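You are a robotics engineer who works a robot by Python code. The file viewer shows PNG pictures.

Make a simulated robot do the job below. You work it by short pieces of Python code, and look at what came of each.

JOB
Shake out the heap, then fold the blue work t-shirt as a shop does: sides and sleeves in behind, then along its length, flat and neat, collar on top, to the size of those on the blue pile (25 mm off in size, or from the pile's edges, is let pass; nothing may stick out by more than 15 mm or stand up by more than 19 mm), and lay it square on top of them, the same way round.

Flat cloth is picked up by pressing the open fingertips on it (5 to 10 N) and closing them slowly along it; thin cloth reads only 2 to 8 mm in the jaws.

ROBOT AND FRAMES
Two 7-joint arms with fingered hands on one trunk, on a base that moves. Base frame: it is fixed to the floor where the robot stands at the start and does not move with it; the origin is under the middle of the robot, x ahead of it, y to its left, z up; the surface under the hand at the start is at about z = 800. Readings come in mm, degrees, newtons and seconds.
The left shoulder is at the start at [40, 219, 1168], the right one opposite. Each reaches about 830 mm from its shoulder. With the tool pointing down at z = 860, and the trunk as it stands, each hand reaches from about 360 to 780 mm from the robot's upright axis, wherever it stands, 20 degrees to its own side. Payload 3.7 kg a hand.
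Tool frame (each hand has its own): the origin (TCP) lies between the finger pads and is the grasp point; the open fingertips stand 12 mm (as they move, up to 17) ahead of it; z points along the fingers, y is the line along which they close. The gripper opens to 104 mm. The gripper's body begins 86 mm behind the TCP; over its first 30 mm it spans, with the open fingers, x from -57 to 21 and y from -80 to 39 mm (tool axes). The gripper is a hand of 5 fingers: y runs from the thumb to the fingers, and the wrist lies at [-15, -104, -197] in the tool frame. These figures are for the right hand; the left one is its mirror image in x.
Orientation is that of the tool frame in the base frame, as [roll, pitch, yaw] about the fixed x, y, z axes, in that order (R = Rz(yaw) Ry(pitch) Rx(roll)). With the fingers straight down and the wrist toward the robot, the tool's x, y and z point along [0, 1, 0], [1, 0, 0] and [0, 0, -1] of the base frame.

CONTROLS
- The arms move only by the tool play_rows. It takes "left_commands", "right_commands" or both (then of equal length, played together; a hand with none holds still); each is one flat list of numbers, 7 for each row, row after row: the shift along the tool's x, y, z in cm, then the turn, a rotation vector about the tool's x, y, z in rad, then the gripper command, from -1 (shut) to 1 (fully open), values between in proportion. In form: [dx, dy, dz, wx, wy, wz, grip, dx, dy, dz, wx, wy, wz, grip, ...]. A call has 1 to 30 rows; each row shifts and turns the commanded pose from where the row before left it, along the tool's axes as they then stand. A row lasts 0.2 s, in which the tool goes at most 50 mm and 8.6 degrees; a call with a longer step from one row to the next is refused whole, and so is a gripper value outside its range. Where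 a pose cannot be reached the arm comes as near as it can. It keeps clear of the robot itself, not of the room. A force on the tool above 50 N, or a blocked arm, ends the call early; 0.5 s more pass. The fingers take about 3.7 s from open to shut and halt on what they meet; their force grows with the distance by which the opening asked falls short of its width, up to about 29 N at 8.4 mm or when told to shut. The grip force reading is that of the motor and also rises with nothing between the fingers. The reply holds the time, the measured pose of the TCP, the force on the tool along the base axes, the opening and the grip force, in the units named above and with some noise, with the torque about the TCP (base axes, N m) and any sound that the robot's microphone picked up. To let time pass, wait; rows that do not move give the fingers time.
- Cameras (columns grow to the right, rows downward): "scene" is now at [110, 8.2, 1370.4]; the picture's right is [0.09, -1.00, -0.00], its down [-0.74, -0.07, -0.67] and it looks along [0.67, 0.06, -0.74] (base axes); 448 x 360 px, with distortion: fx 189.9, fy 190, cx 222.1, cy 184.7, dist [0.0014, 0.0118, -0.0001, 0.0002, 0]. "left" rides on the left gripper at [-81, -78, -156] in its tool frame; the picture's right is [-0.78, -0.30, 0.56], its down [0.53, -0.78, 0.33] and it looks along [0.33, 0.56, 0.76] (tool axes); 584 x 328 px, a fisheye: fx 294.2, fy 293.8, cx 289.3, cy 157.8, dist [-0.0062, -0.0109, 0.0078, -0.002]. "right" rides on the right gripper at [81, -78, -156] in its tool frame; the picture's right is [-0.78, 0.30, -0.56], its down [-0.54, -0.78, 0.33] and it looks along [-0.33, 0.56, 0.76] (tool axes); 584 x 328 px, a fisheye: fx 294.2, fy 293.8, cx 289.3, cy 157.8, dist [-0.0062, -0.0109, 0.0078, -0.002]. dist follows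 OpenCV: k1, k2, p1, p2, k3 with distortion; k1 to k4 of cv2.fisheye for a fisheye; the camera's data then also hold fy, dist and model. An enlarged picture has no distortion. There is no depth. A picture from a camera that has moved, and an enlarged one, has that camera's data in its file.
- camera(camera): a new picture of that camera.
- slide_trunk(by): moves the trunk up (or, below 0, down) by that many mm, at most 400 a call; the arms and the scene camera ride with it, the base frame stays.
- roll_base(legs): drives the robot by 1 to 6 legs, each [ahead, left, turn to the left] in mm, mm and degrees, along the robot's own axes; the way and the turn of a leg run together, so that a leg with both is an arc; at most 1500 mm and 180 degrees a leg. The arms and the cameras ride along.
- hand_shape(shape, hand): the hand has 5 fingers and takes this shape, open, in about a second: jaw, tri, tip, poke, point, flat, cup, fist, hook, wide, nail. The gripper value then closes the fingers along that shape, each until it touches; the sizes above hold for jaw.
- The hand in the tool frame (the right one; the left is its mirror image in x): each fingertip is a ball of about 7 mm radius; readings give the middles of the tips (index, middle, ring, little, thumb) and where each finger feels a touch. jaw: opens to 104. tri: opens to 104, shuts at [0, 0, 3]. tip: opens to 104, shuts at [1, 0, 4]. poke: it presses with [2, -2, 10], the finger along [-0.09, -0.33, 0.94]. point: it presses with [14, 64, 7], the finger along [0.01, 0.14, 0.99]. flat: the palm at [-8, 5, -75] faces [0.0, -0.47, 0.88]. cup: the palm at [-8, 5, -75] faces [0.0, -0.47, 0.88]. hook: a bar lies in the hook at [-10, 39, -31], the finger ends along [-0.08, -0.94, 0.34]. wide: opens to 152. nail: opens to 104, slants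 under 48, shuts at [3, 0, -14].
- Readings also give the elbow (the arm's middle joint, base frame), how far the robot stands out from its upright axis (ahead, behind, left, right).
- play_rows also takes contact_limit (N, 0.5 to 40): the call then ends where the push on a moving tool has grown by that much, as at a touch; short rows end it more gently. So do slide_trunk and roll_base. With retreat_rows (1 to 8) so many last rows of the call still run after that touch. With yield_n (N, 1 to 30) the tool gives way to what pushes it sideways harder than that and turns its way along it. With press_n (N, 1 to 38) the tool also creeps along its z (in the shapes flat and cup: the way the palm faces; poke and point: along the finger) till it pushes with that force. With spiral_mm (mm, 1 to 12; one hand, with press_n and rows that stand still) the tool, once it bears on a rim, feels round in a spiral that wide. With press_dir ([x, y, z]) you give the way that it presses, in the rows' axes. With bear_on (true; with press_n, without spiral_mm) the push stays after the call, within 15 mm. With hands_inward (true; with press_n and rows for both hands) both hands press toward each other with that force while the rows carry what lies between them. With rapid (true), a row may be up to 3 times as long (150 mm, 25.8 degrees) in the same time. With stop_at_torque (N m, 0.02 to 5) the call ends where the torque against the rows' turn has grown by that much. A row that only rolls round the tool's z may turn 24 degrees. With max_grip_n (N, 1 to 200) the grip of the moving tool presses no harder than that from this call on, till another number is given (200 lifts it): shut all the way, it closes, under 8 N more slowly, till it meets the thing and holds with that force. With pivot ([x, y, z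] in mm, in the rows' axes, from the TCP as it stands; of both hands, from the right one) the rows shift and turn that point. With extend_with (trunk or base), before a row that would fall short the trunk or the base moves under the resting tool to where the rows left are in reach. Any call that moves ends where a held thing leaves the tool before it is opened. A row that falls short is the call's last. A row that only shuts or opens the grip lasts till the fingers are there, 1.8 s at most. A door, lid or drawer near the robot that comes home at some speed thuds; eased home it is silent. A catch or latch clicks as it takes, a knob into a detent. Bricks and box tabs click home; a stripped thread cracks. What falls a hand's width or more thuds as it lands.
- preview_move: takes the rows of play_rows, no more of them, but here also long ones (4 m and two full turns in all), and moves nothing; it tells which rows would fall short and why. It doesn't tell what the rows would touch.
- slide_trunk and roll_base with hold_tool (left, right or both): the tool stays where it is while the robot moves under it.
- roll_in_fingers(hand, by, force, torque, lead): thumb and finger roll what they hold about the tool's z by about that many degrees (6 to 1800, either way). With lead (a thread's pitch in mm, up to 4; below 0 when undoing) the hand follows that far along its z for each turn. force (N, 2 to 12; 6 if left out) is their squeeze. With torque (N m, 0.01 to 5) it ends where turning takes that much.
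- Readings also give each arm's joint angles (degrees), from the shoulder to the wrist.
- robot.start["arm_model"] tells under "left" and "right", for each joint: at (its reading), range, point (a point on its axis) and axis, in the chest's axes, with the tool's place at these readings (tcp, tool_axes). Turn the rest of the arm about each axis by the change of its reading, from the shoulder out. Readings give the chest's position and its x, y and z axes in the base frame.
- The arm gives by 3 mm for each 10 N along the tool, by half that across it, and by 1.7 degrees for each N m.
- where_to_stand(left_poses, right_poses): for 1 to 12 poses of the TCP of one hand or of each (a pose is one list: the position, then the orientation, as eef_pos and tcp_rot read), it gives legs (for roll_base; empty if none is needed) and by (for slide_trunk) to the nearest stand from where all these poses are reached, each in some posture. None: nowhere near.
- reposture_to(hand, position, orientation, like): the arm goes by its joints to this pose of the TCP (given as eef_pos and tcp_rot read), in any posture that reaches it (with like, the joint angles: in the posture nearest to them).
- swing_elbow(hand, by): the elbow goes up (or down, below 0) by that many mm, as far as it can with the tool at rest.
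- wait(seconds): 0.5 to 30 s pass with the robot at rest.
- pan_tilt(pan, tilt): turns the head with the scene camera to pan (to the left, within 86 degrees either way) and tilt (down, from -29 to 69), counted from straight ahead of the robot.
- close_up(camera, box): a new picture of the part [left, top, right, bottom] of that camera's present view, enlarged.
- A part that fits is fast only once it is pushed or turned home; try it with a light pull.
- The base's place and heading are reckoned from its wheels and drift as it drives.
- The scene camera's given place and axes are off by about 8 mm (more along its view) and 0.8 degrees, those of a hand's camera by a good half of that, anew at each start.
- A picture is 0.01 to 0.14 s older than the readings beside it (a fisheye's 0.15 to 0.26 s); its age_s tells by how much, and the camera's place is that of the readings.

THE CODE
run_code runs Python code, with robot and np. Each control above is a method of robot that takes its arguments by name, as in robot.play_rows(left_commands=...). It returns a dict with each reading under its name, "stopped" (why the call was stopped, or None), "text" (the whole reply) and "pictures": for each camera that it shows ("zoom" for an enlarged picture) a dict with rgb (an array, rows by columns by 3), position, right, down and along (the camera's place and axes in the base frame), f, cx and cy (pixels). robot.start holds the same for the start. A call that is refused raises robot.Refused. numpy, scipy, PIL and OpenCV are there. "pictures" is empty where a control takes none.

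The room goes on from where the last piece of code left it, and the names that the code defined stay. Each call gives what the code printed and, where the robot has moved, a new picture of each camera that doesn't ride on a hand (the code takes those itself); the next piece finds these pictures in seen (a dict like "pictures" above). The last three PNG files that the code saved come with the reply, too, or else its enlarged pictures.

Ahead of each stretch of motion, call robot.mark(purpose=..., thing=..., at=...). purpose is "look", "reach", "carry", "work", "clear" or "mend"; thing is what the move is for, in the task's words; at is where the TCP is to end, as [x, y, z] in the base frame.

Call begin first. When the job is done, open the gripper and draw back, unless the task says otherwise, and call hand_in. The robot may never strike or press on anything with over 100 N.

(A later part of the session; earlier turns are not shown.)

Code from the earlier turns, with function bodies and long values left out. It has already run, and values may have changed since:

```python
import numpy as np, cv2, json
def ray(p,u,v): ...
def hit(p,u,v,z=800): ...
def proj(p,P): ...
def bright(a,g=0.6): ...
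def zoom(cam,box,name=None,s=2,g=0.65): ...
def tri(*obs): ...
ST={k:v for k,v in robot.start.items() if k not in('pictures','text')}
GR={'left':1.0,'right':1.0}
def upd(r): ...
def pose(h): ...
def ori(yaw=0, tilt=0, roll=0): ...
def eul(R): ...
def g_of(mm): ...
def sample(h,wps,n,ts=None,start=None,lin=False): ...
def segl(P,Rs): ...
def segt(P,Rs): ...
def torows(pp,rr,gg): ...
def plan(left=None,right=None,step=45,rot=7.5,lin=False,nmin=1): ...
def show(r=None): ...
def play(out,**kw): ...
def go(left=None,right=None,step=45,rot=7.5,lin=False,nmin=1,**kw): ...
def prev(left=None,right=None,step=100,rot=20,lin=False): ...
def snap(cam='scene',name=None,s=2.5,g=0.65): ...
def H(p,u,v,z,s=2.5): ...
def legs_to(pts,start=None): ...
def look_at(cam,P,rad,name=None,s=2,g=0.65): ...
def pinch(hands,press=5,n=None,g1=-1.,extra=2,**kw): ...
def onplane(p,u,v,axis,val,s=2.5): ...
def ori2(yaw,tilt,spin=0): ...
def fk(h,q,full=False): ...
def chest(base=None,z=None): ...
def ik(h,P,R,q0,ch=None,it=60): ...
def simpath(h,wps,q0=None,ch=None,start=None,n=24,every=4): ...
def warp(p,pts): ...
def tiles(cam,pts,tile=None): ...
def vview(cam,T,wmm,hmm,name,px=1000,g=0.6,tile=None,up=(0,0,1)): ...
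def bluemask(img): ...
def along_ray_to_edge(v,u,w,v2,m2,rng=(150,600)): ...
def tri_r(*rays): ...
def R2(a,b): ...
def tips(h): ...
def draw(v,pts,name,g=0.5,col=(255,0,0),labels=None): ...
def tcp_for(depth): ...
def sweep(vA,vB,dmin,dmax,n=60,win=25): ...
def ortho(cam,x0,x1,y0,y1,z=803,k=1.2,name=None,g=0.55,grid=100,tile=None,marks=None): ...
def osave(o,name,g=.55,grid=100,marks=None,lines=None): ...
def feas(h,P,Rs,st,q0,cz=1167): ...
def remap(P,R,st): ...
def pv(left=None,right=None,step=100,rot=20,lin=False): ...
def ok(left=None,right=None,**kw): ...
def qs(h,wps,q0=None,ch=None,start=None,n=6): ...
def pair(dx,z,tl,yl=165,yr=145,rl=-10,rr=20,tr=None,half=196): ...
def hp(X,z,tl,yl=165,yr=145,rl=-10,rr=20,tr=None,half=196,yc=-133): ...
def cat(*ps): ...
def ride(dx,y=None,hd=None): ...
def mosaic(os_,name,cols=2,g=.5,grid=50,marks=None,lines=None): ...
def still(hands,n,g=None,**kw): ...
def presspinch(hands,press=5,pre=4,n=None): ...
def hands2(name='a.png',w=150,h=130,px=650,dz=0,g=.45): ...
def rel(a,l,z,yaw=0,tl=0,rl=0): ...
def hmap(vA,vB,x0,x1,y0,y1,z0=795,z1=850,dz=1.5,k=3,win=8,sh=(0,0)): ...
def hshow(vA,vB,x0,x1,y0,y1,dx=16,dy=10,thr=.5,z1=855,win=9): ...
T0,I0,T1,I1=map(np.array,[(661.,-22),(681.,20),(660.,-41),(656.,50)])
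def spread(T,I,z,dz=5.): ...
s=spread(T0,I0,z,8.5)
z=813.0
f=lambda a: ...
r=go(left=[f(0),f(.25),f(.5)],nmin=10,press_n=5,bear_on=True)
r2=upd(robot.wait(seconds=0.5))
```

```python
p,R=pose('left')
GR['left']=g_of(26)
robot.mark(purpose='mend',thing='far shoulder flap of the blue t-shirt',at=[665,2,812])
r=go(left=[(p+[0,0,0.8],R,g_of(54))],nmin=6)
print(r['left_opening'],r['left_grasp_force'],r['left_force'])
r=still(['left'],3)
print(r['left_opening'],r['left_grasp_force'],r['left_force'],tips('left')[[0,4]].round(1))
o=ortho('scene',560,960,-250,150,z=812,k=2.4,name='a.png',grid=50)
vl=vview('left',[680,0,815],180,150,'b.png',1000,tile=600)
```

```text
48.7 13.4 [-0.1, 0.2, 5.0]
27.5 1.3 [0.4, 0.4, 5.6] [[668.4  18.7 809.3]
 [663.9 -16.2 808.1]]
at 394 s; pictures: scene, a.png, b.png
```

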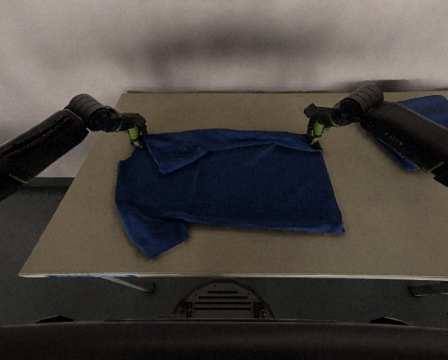

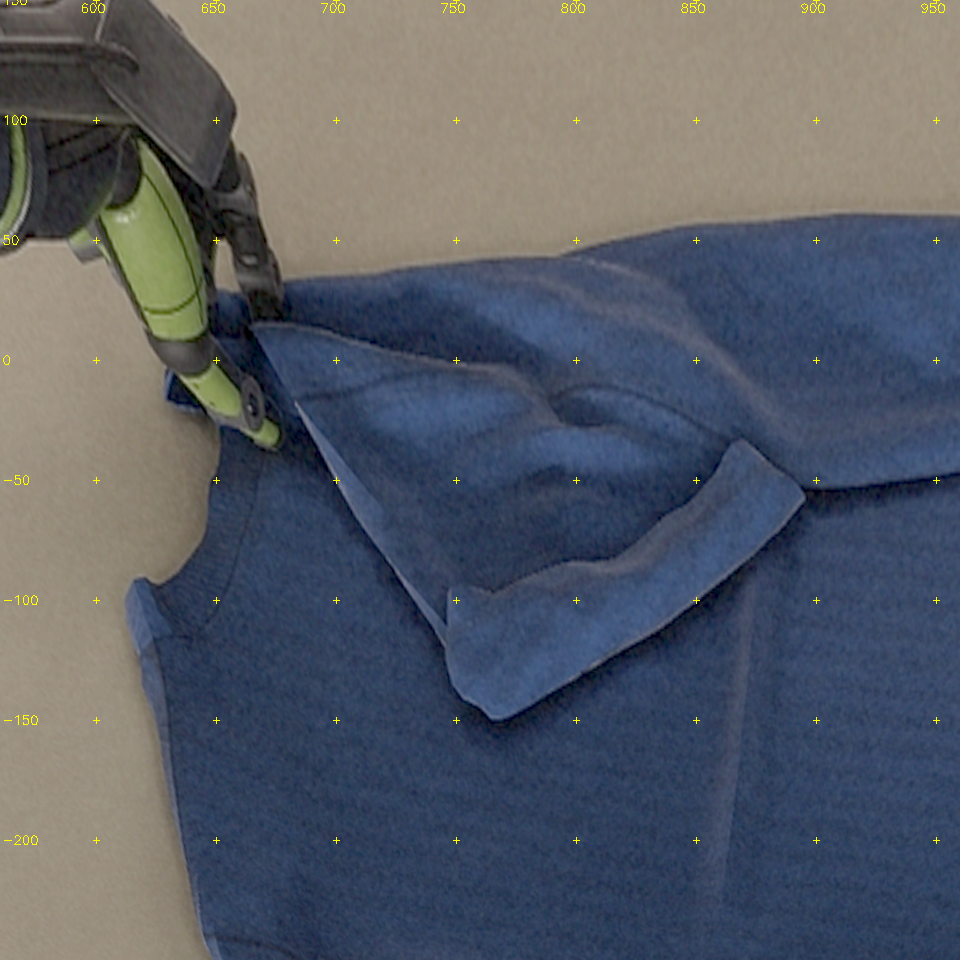

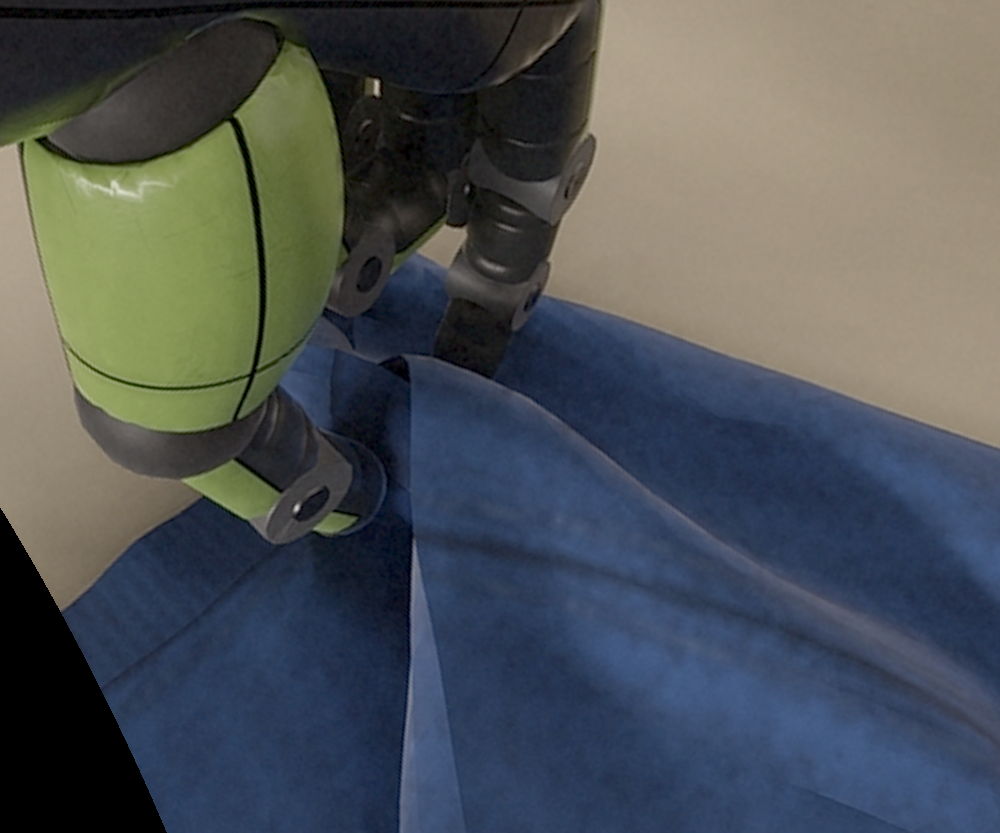

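```python
p,R=pose('left')
GR['left']=g_of(27)
robot.mark(purpose='mend',thing='far shoulder flap of the blue t-shirt',at=[690,-15,868])
L=[(p+[0,0,25],R,g_of(27)),((688,-15,868),ori(55,6,0),g_of(34))]
print(qs('left',L))
if ok(L):
    go(L,step=14)
    show()
    o=ortho('scene',560,960,-250,150,z=812,k=2.4,name='a.png',grid=50)
    vl=vview('left',[695,-5,820],180,150,'b.png',1000,tile=600);vs=vview('scene',[695,-5,820],190,150,'c.png',1000,tile=600)
```

```text
['[65, 50, -62, 88, 55, -62, 31] e0 elb[490, -364, 994]', '[67, 52, -59, 86, 80, -58, -7] e0 elb[481, -370, 1005]']
every row is in reach
L p=[687.  -15.4 865.9] rot=[174.4  -0.3 145.3] F=[0.3 0.8 0.6] open=33.8 gf=0.1 elbow=[ 480.1 -370.1 1002. ]
   q=[ 66.   52.4 -58.   86.8  78.6 -58.8  -6.1]
R p=[1249.     3.1  818.2] rot=[-179.9    0.2 -179.9] F=[ 1.  -0.1  6. ] open=11.5 gf=1.0 elbow=[1390.9 -367.  1008.1]
   q=[  70.1   50.1  -70.2   82.7 -123.    60.8 -145.9]
t=397.4 base=[936.5, -608.2, 89.2] chest=[936.9, -607.5, 1075.5] out=[660.0, 390.0, 540.0, 520.0] head=[-0.1, 55.0] stopped=None
at 397 s; pictures: scene, a.png, b.png, c.png
```

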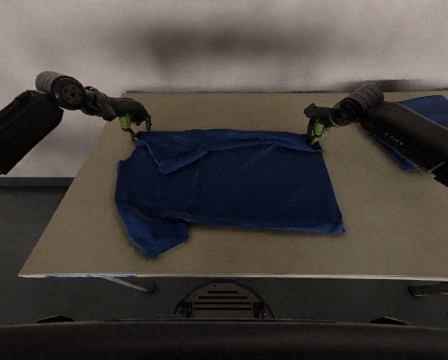

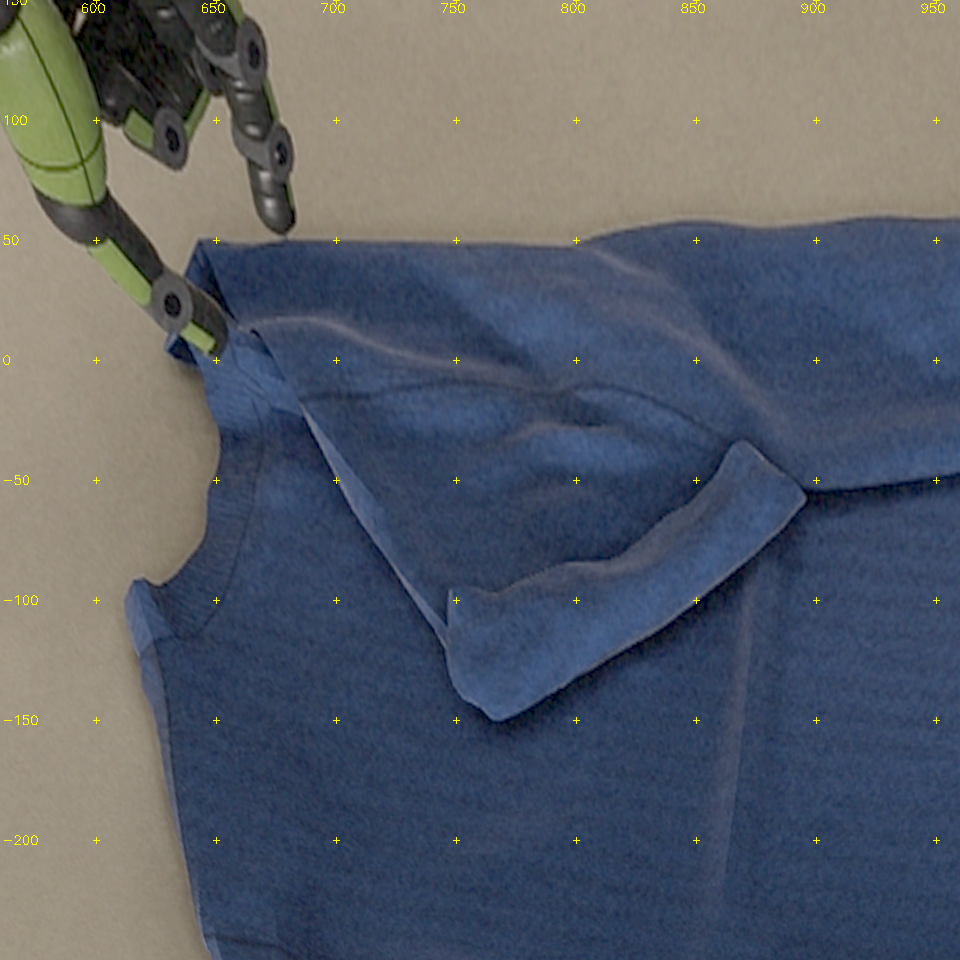

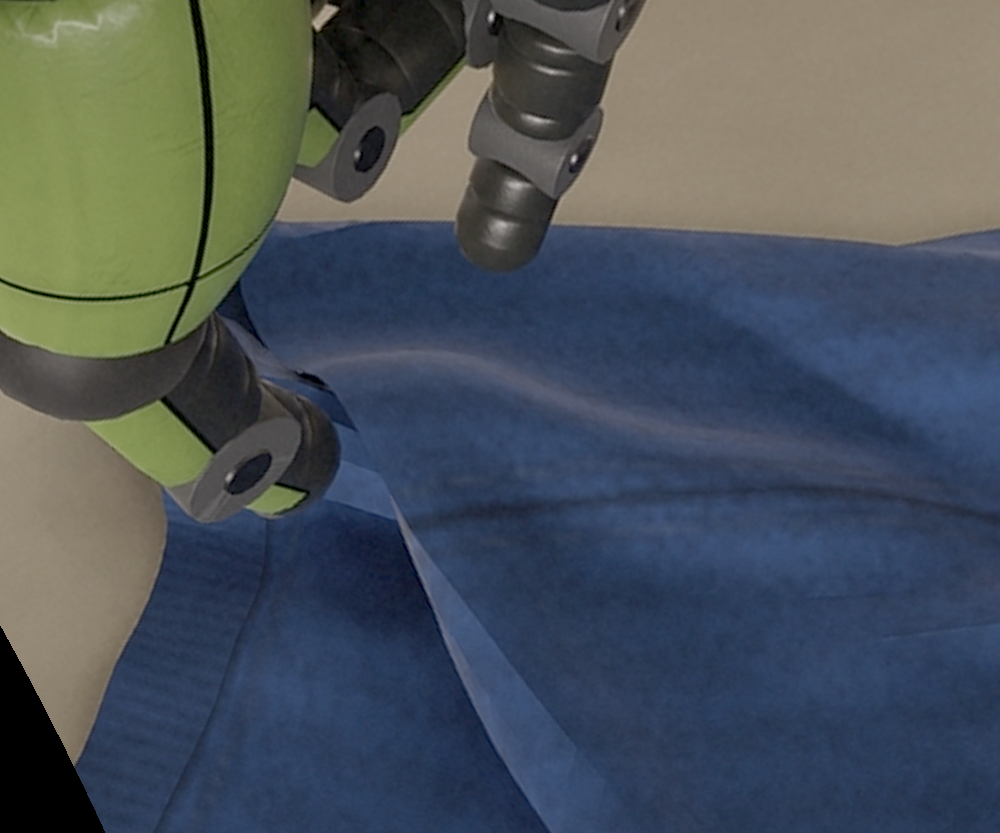

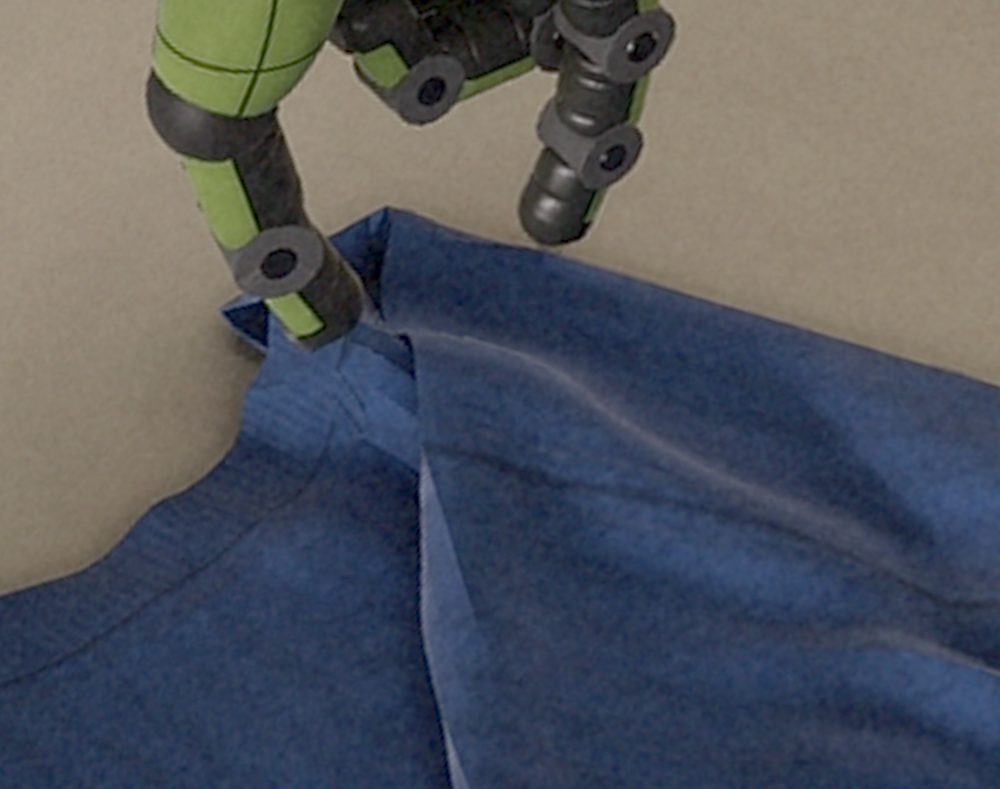

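```python
for n,a,b_ in [('shtip',(402,528),(424,455)),('apex',(325,385),(410,338)),('bodyridge',(397,518),(420,472))]:
    X,e=tri((vl,*a),(vs,*b_));print(n,X.round(),e)
_=hshow(vl,vs,650,760,-80,50,dx=8,dy=8,win=7)
for uv in[(430,600),(465,690),(505,770)]: print(uv,hit(vl,*uv,820).round())
```

```text
shtip [681. -19. 808.] [4.3, 4.3]
apex [663.  12. 809.] [4.0, 4.0]
bodyridge [678. -12. 798.] [3.1, 3.1]
(0.492, 6, 3)
       650  658  666  674  682  690  698  706  714  722  730  738  746  754
   50    7   10    0    6    .   39    .    .   11   11   11   11   10   10
   42   11    .    .    .    .    .    .    .    .    8    8    9   11   11
   34   19    .    1    .    .    2    4    5    .    4    6    8    9    9
   26    .    .    6    8    .   45    2    .    3    3    3    7    8    2
   18   -5   -5   11   10   10   10    6    4    4    3    3   21   14   11
   10    .    1    4   12   12   13   12   10    8    6    5   27    5    6
    2    .    .    .    .   16   15   15   14   10   10    9    8    8    7
   -6   19    .   32   -5   19   17   15   15   14   14   13   12   12   11
  -14    .    .    5    4   -4    .   14   12   13   14   13   13   13   13
  -22    .    .    7    1   -1   17   15   12   13   13   13   13   13   13
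  -30    .    .    .   -1   -2   -5   -5    .    8    8    7    7    8    8
  -38    .    .    .   48   -5   -5   -5   -5    .    .    5    6    7    8
  -46    .    .    .    9   -5   -5   -5    .   41   41    .    5   51   49
  -54    .    .    6    .    .   -5   -5    .   43    .    .    6    6    6
  -62   27    .    .    .    .    .    .    .    .    .    .    .   -4    0
  -70   28    .    .    .    .    .    .    .    .    .    .   46   44   -1
  -78   30    .    .    .    5    .    .    .    .    .    .   15   -5   -3
(430, 600) [685. -42. 820.]
(465, 690) [692. -57. 820.]
(505, 770) [699. -70. 820.]
at 397 s; pictures: none, as the robot has not moved
```

```python
R=ori(32,3,0);P=np.array([692,-30,815.])
L=[(P+[0,0,18],R,g_of(36)),(P,R,g_of(36))]
print(qs('left',L))
if ok(L):
    robot.mark(purpose='mend',thing='far shoulder flap of the blue t-shirt',at=P.tolist())
    go(L,step=9,rot=6)
    still(['left'],2)
    show();print(tips('left')[[0,4]].round(1))
    vl=vview('left',P,140,120,'a.png',900,tile=600);vs=vview('scene',P,170,130,'b.png',900,tile=600)
```

```text
['[65, 47, -57, 74, 95, -66, -40] e0 elb[498, -356, 989]', '[63, 47, -57, 74, 95, -65, -41] e0 elb[500, -357, 982]']
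every row is in reach
L p=[692.5 -29.5 814.9] rot=[176.6   0.  121.6] F=[0.2 0.8 0.7] open=35.8 gf=0.0 elbow=[ 498.3 -357.8  984. ]
   q=[ 63.1  47.8 -57.8  74.6  95.5 -64.2 -41.8]
R p=[1249.     3.1  818.2] rot=[-179.9    0.2 -179.9] F=[1.  0.2 6.2] open=11.5 gf=0.9 elbow=[1390.9 -367.  1008.1]
   q=[  70.1   50.1  -70.2   82.7 -123.    60.8 -145.9]
t=402.6 base=[936.5, -608.2, 89.2] chest=[936.9, -607.5, 1075.5] out=[660.0, 390.0, 520.0, 520.0] head=[-0.1, 55.0] stopped=None
[[713.7 -16.7 812. ]
 [669.8 -43.7 810.3]]
at 403 s; pictures: scene, a.png, b.png
```

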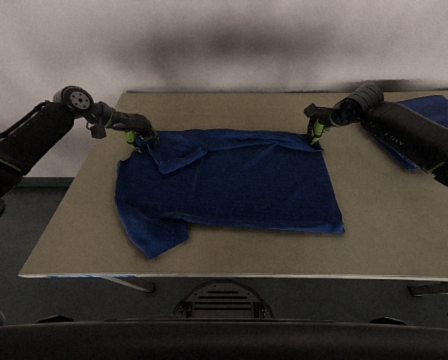

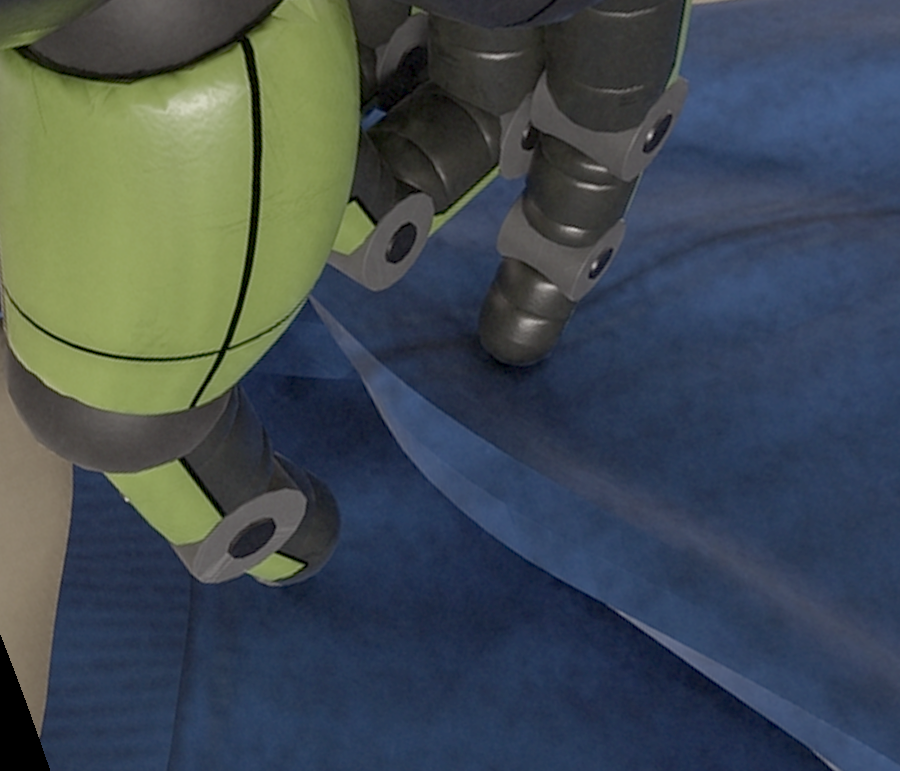

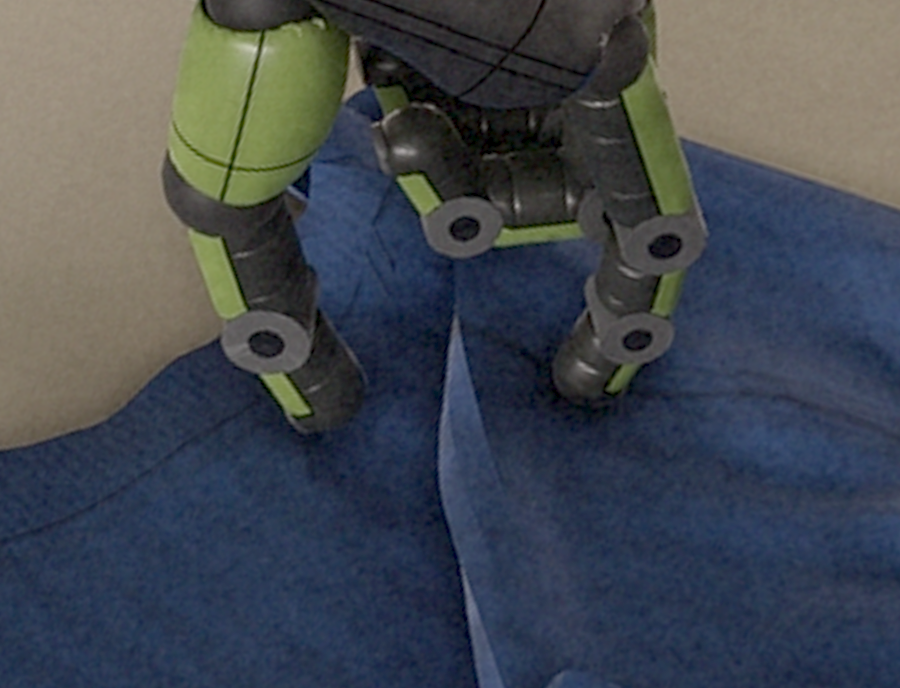

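```python
p,R=pose('left');u=np.array([np.cos(np.radians(32)),np.sin(np.radians(32)),0])
go(left=[(p+u*11+[0,0,1],R,-1)],nmin=8)
still(['left'],2)
show()
vl=vview('left',P,140,120,'a.png',900,tile=600);vs=vview('scene',P,170,130,'b.png',900,tile=600)
```

```text
L p=[701.6 -23.5 816. ] rot=[176.6   0.  121.6] F=[0.  0.6 0.8] open=6.2 gf=28.9 elbow=[ 504.2 -351.   983. ]
   q=[ 63.8  46.1 -58.1  73.4  94.7 -64.3 -41.2]
R p=[1249.     3.1  818.2] rot=[-179.9    0.2 -179.9] F=[ 1.  -0.1  6. ] open=11.5 gf=0.8 elbow=[1390.9 -367.  1008.1]
   q=[  70.1   50.1  -70.2   82.7 -123.    60.8 -145.9]
t=405.2 base=[936.5, -608.2, 89.2] chest=[937.0, -607.4, 1075.5] out=[660.0, 390.0, 510.0, 520.0] head=[-0.1, 55.0] stopped=None
at 405 s; pictures: scene, a.png, b.png
```

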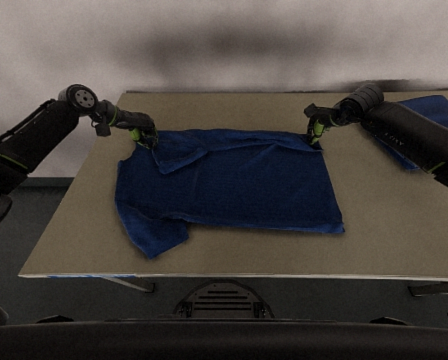

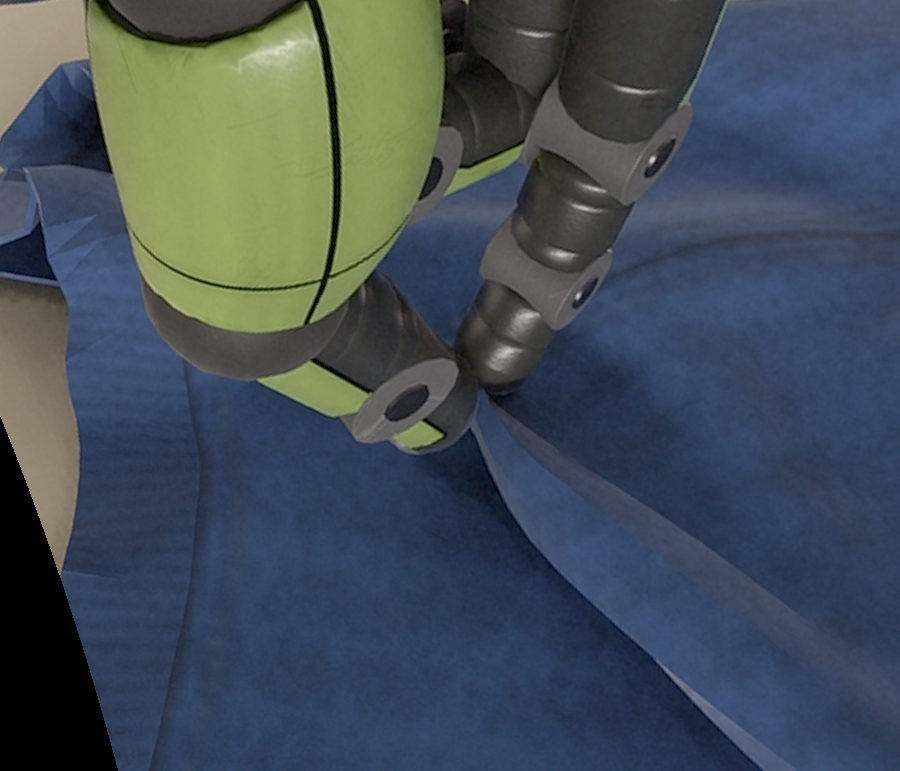

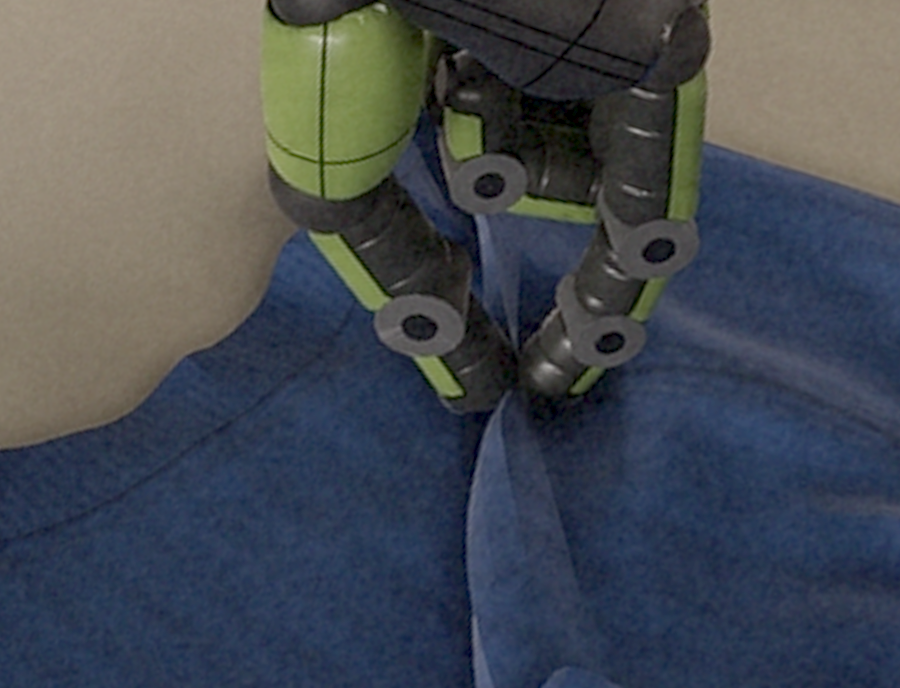

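```python
L=[((698,-16,842),ori(30,3,0),-1),((688,25,862),ori(24,3,0),-1),((680,60,862),ori(20,3,0),-1)]
print(qs('left',L))
if ok(L):
    robot.mark(purpose='mend',thing='far shoulder flap of the blue t-shirt',at=[680,60,862])
    go(L,step=10,rot=5)
    show()
    o=ortho('scene',560,1360,-500,300,z=808,k=1.3,name='a.png',grid=50)
    vl=vview('left',[690,50,825],200,170,'b.png',900,tile=600);vs=vview('scene',[720,40,825],260,200,'c.png',1000,tile=600)
```

```text
['[68, 44, -58, 69, 96, -69, -44] e0 elb[512, -340, 995]', '[76, 34, -57, 46, 98, -78, -60] e0 elb[559, -299, 1019]', '[87, 16, -58, 3, 98, -84, -85] e9 elb[652, -257, 1071]']
left hand would fall short: row 1 (row 1: the arm is stretched; short by 7.0 mm and 1.0 degrees; no clear posture reaches the last pose from here; it does with the base 100.0 mm ahead and 0.0 to the left; it does with the tool turned by [14.0, 5.0, 1.0] degrees about the base axes
at 405 s; pictures: scene
```

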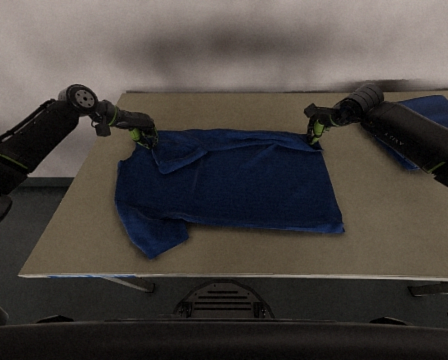

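```python
L=[((698,-16,842),ori(32,3,3),-1),((688,25,862),ori(30,3,9),-1),((680,60,862),ori(28,3,14),-1)]
print(qs('left',L))
if ok(L):
    robot.mark(purpose='mend',thing='far shoulder flap of the blue t-shirt',at=[680,60,862])
    go(L,step=10,rot=5)
    show()
    o=ortho('scene',560,1360,-500,300,z=808,k=1.3,name='a.png',grid=50)
    vl=vview('left',[690,50,825],200,170,'b.png',900,tile=600);vs=vview('scene',[720,40,825],260,200,'c.png',1000,tile=600)
```

```text
['[67, 46, -58, 74, 93, -65, -40] e0 elb[504, -348, 994]', '[71, 41, -58, 65, 91, -66, -48] e0 elb[524, -326, 1006]', '[74, 37, -58, 55, 90, -64, -58] e0 elb[546, -309, 1011]']
every row is in reach
L p=[681.1  59.6 861.2] rot=[177.1 -13.9 118. ] F=[0.4 0.3 0.2] open=6.2 gf=28.6 elbow=[ 544.  -308.9 1009. ]
   q=[ 72.8  36.9 -56.9  56.1  88.9 -64.9 -56.6]
R p=[1248.9    3.1  818.2] rot=[-179.9    0.2 -179.9] F=[1.  0.1 5.9] open=11.5 gf=0.7 elbow=[1391.1 -367.  1009.1]
   q=[  70.1   50.1  -70.2   82.8 -123.    60.9 -145.8]
t=408.3 base=[936.5, -608.2, 89.2] chest=[937.1, -607.1, 1075.5] out=[710.0, 390.0, 470.0, 520.0] head=[-0.1, 55.0] stopped=None
at 408 s; pictures: scene, a.png, b.png, c.png
```

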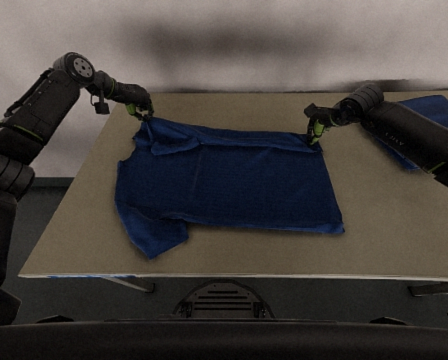

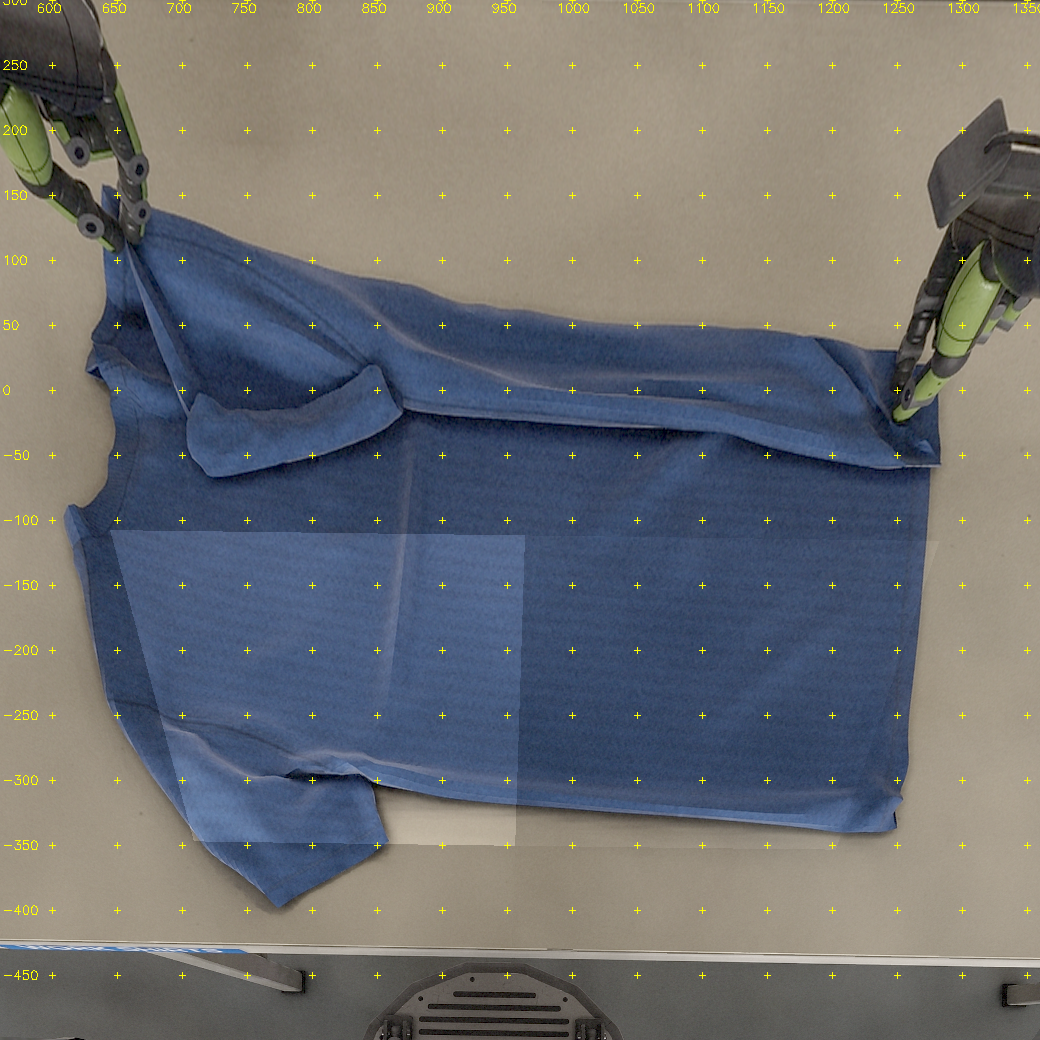

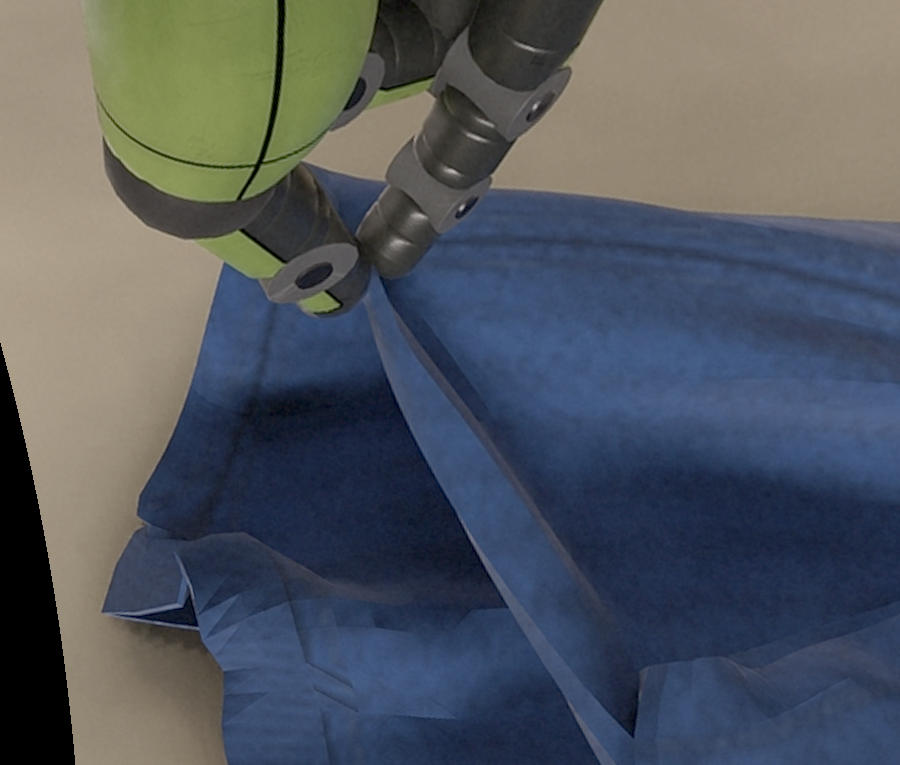

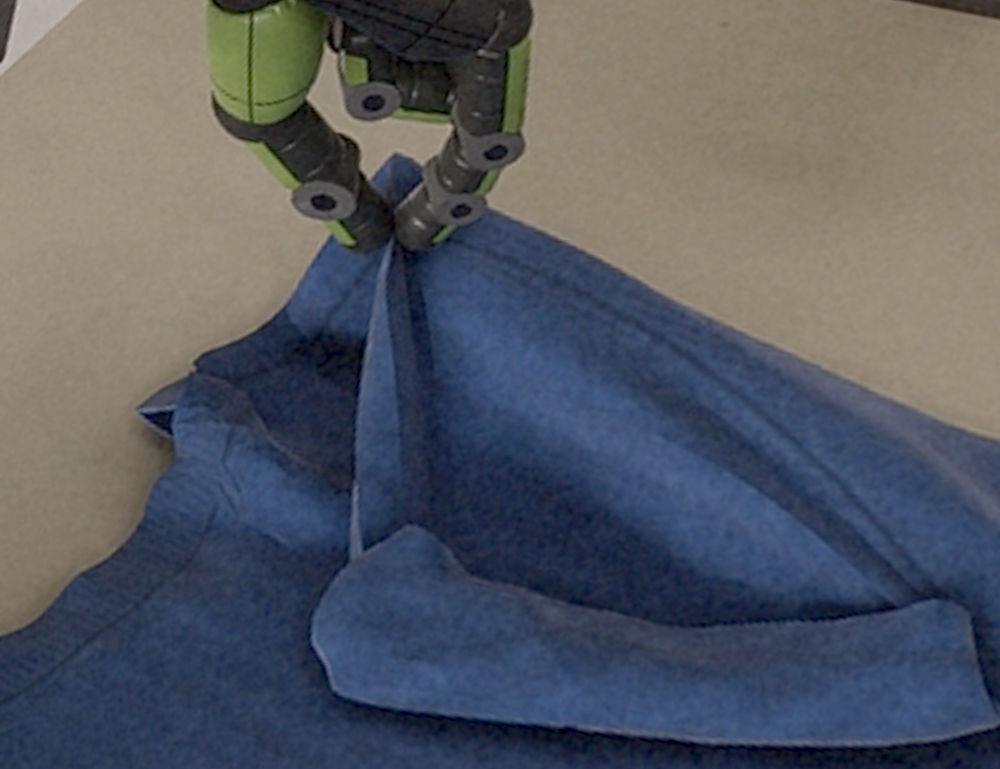

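```python
L=[((681,38,846),ori(27,5,9),-1),((682,14,822),ori(25,10,3),-1)]
print(qs('left',L))
if ok(L):
    robot.mark(purpose='work',thing='far shoulder flap of the blue t-shirt',at=[682,14,822])
    go(L,step=8,rot=5)
    show()
    o=ortho('scene',560,1360,-500,300,z=812,k=1.3,name='a.png',grid=50)
    vl=vview('left',[700,30,820],220,190,'b.png',900,tile=600);vs=vview('scene',[740,10,820],300,220,'c.png',1000,tile=600)
```

```text
['[70, 38, -55, 56, 94, -67, -59] e0 elb[538, -318, 998]', '[65, 40, -52, 55, 101, -69, -64] e0 elb[531, -331, 979]']
every row is in reach
L p=[681.1  14.1 822.7] rot=[170.1  -3.  115.2] F=[0.1 1.  0.7] open=6.1 gf=28.8 elbow=[ 526.1 -332.   981.9]
   q=[ 65.1  40.9 -53.2  57.  102.4 -67.8 -62.8]
R p=[1248.9    3.1  818.2] rot=[-179.9    0.2 -179.9] F=[1.  0.2 6. ] open=11.5 gf=0.5 elbow=[1391.1 -367.  1009.1]
   q=[  70.1   50.1  -70.2   82.8 -123.    60.8 -145.8]
t=410.3 base=[936.5, -608.2, 89.2] chest=[936.9, -607.2, 1075.6] out=[680.0, 390.0, 490.0, 520.0] head=[-0.1, 55.0] stopped=None
at 410 s; pictures: scene, a.png, b.png, c.png
```

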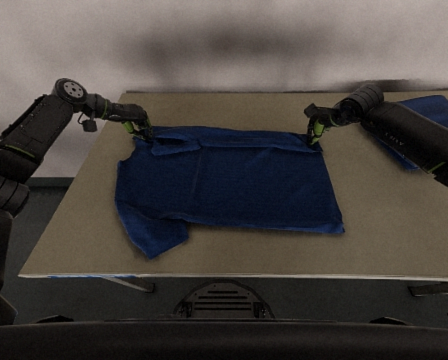

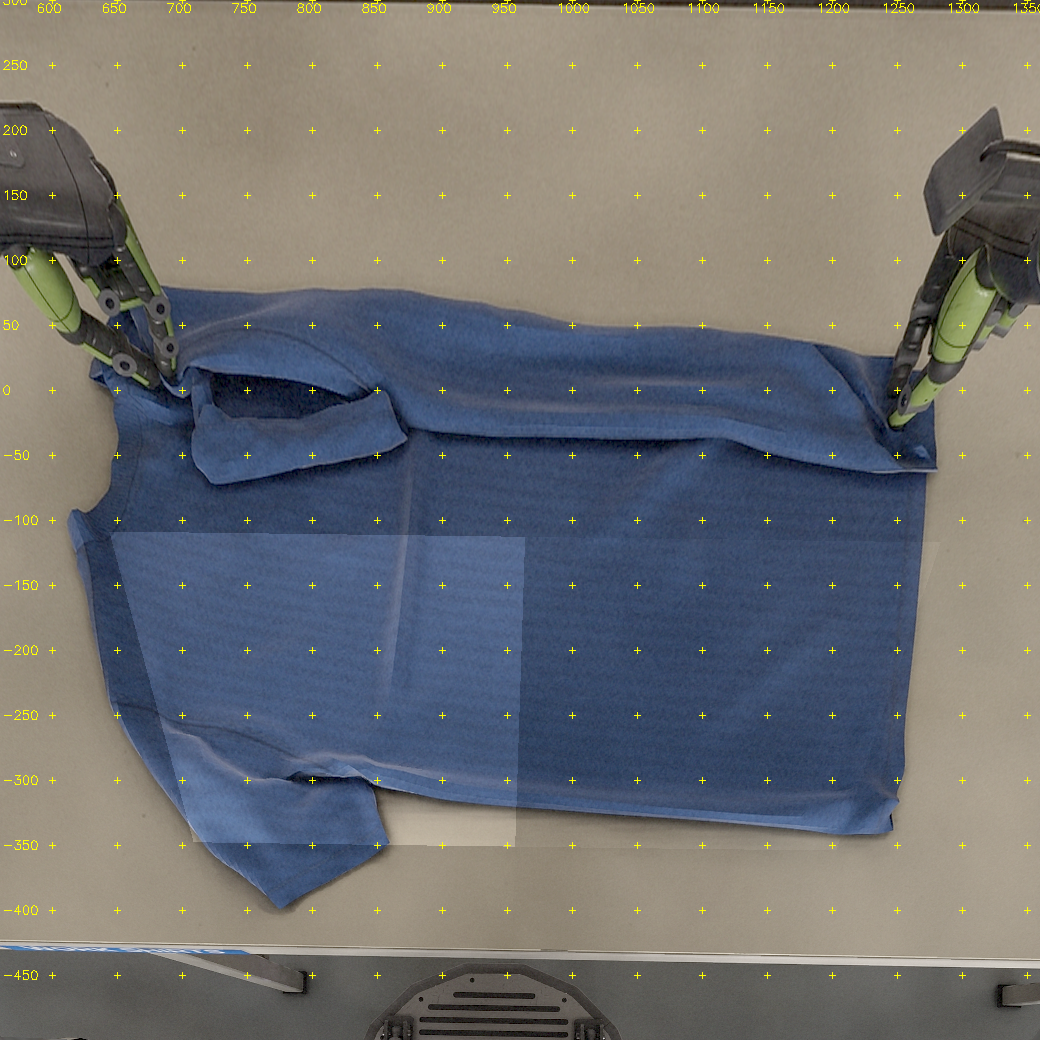

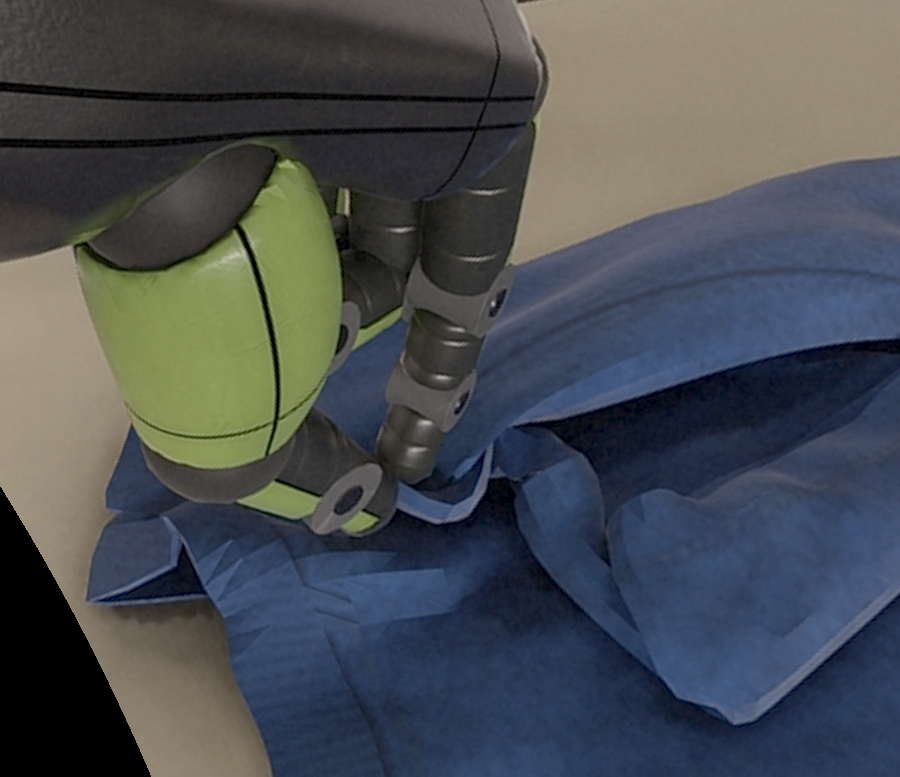

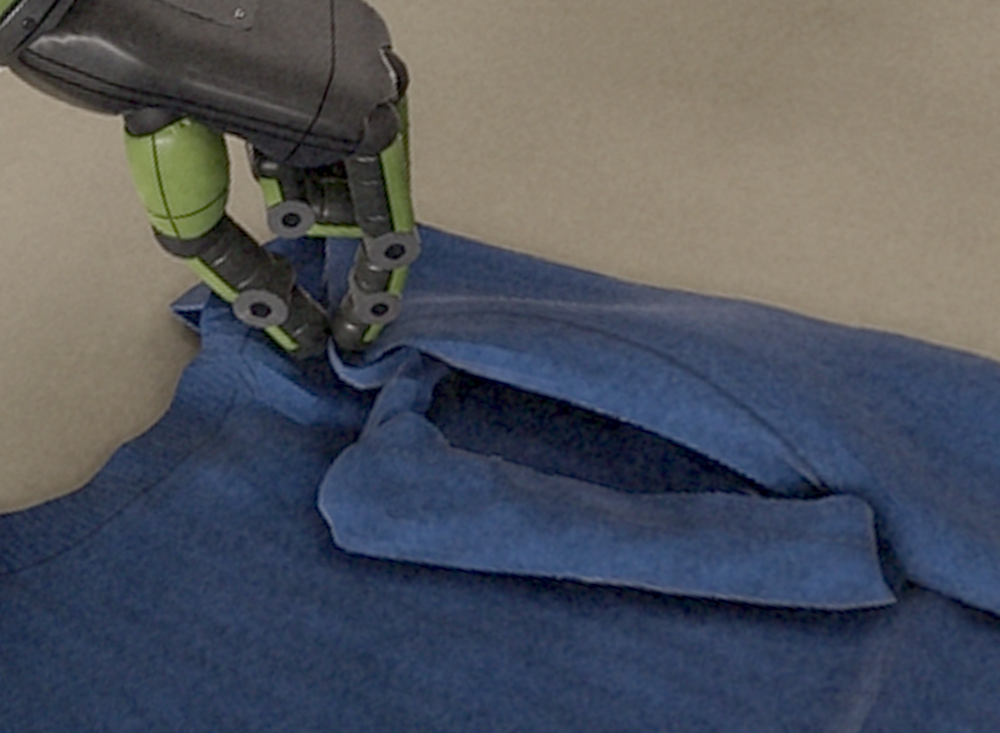

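```python
p,R=pose('left')
robot.mark(purpose='clear',thing='far shoulder flap of the blue t-shirt',at=[690,5,865])
go(left=[(p+[-2,-1,1],R,g_of(24))],nmin=5)
L=[(p+[-4,-2,35],ori(28,9,3),g_of(26)),((735,-15,880),ori(62,5,0),g_of(32)),((786,-34,868),ori(98,0,0),g_of(34))]
if ok(L):
    robot.mark(purpose='reach',thing='far cuff of the blue t-shirt',at=[786,-34,868])
    go(L,step=20,rot=8)
    show()
    o=ortho('scene',560,960,-250,150,z=815,k=2.4,name='a.png',grid=50)
    vl=vview('left',[785,-25,820],200,170,'b.png',1000,tile=600);vs=vview('scene',[760,-5,820],280,200,'c.png',1100,tile=600)
```

```text
every row is in reach
L p=[786.4 -35.  867.5] rot=[ 179.7    0.3 -172.3] F=[0.1 0.7 0.6] open=35.6 gf=0.0 elbow=[ 550.  -308.  1000.9]
   q=[ 71.8  36.  -67.1  98.7  43.1 -87.   63.3]
R p=[1249.3    2.8  818.2] rot=[-180.     0.1 -179.9] F=[0.2 0.7 6.1] open=11.4 gf=0.8 elbow=[1391.1 -368.  1009. ]
   q=[  70.    50.2  -70.2   82.8 -123.    60.7 -145.8]
t=418.6 base=[936.5, -608.2, 89.2] chest=[937.6, -607.3, 1076.6] out=[660.0, 390.0, 470.0, 520.0] head=[-0.1, 55.0] stopped=None
at 419 s; pictures: scene, a.png, b.png, c.png
```

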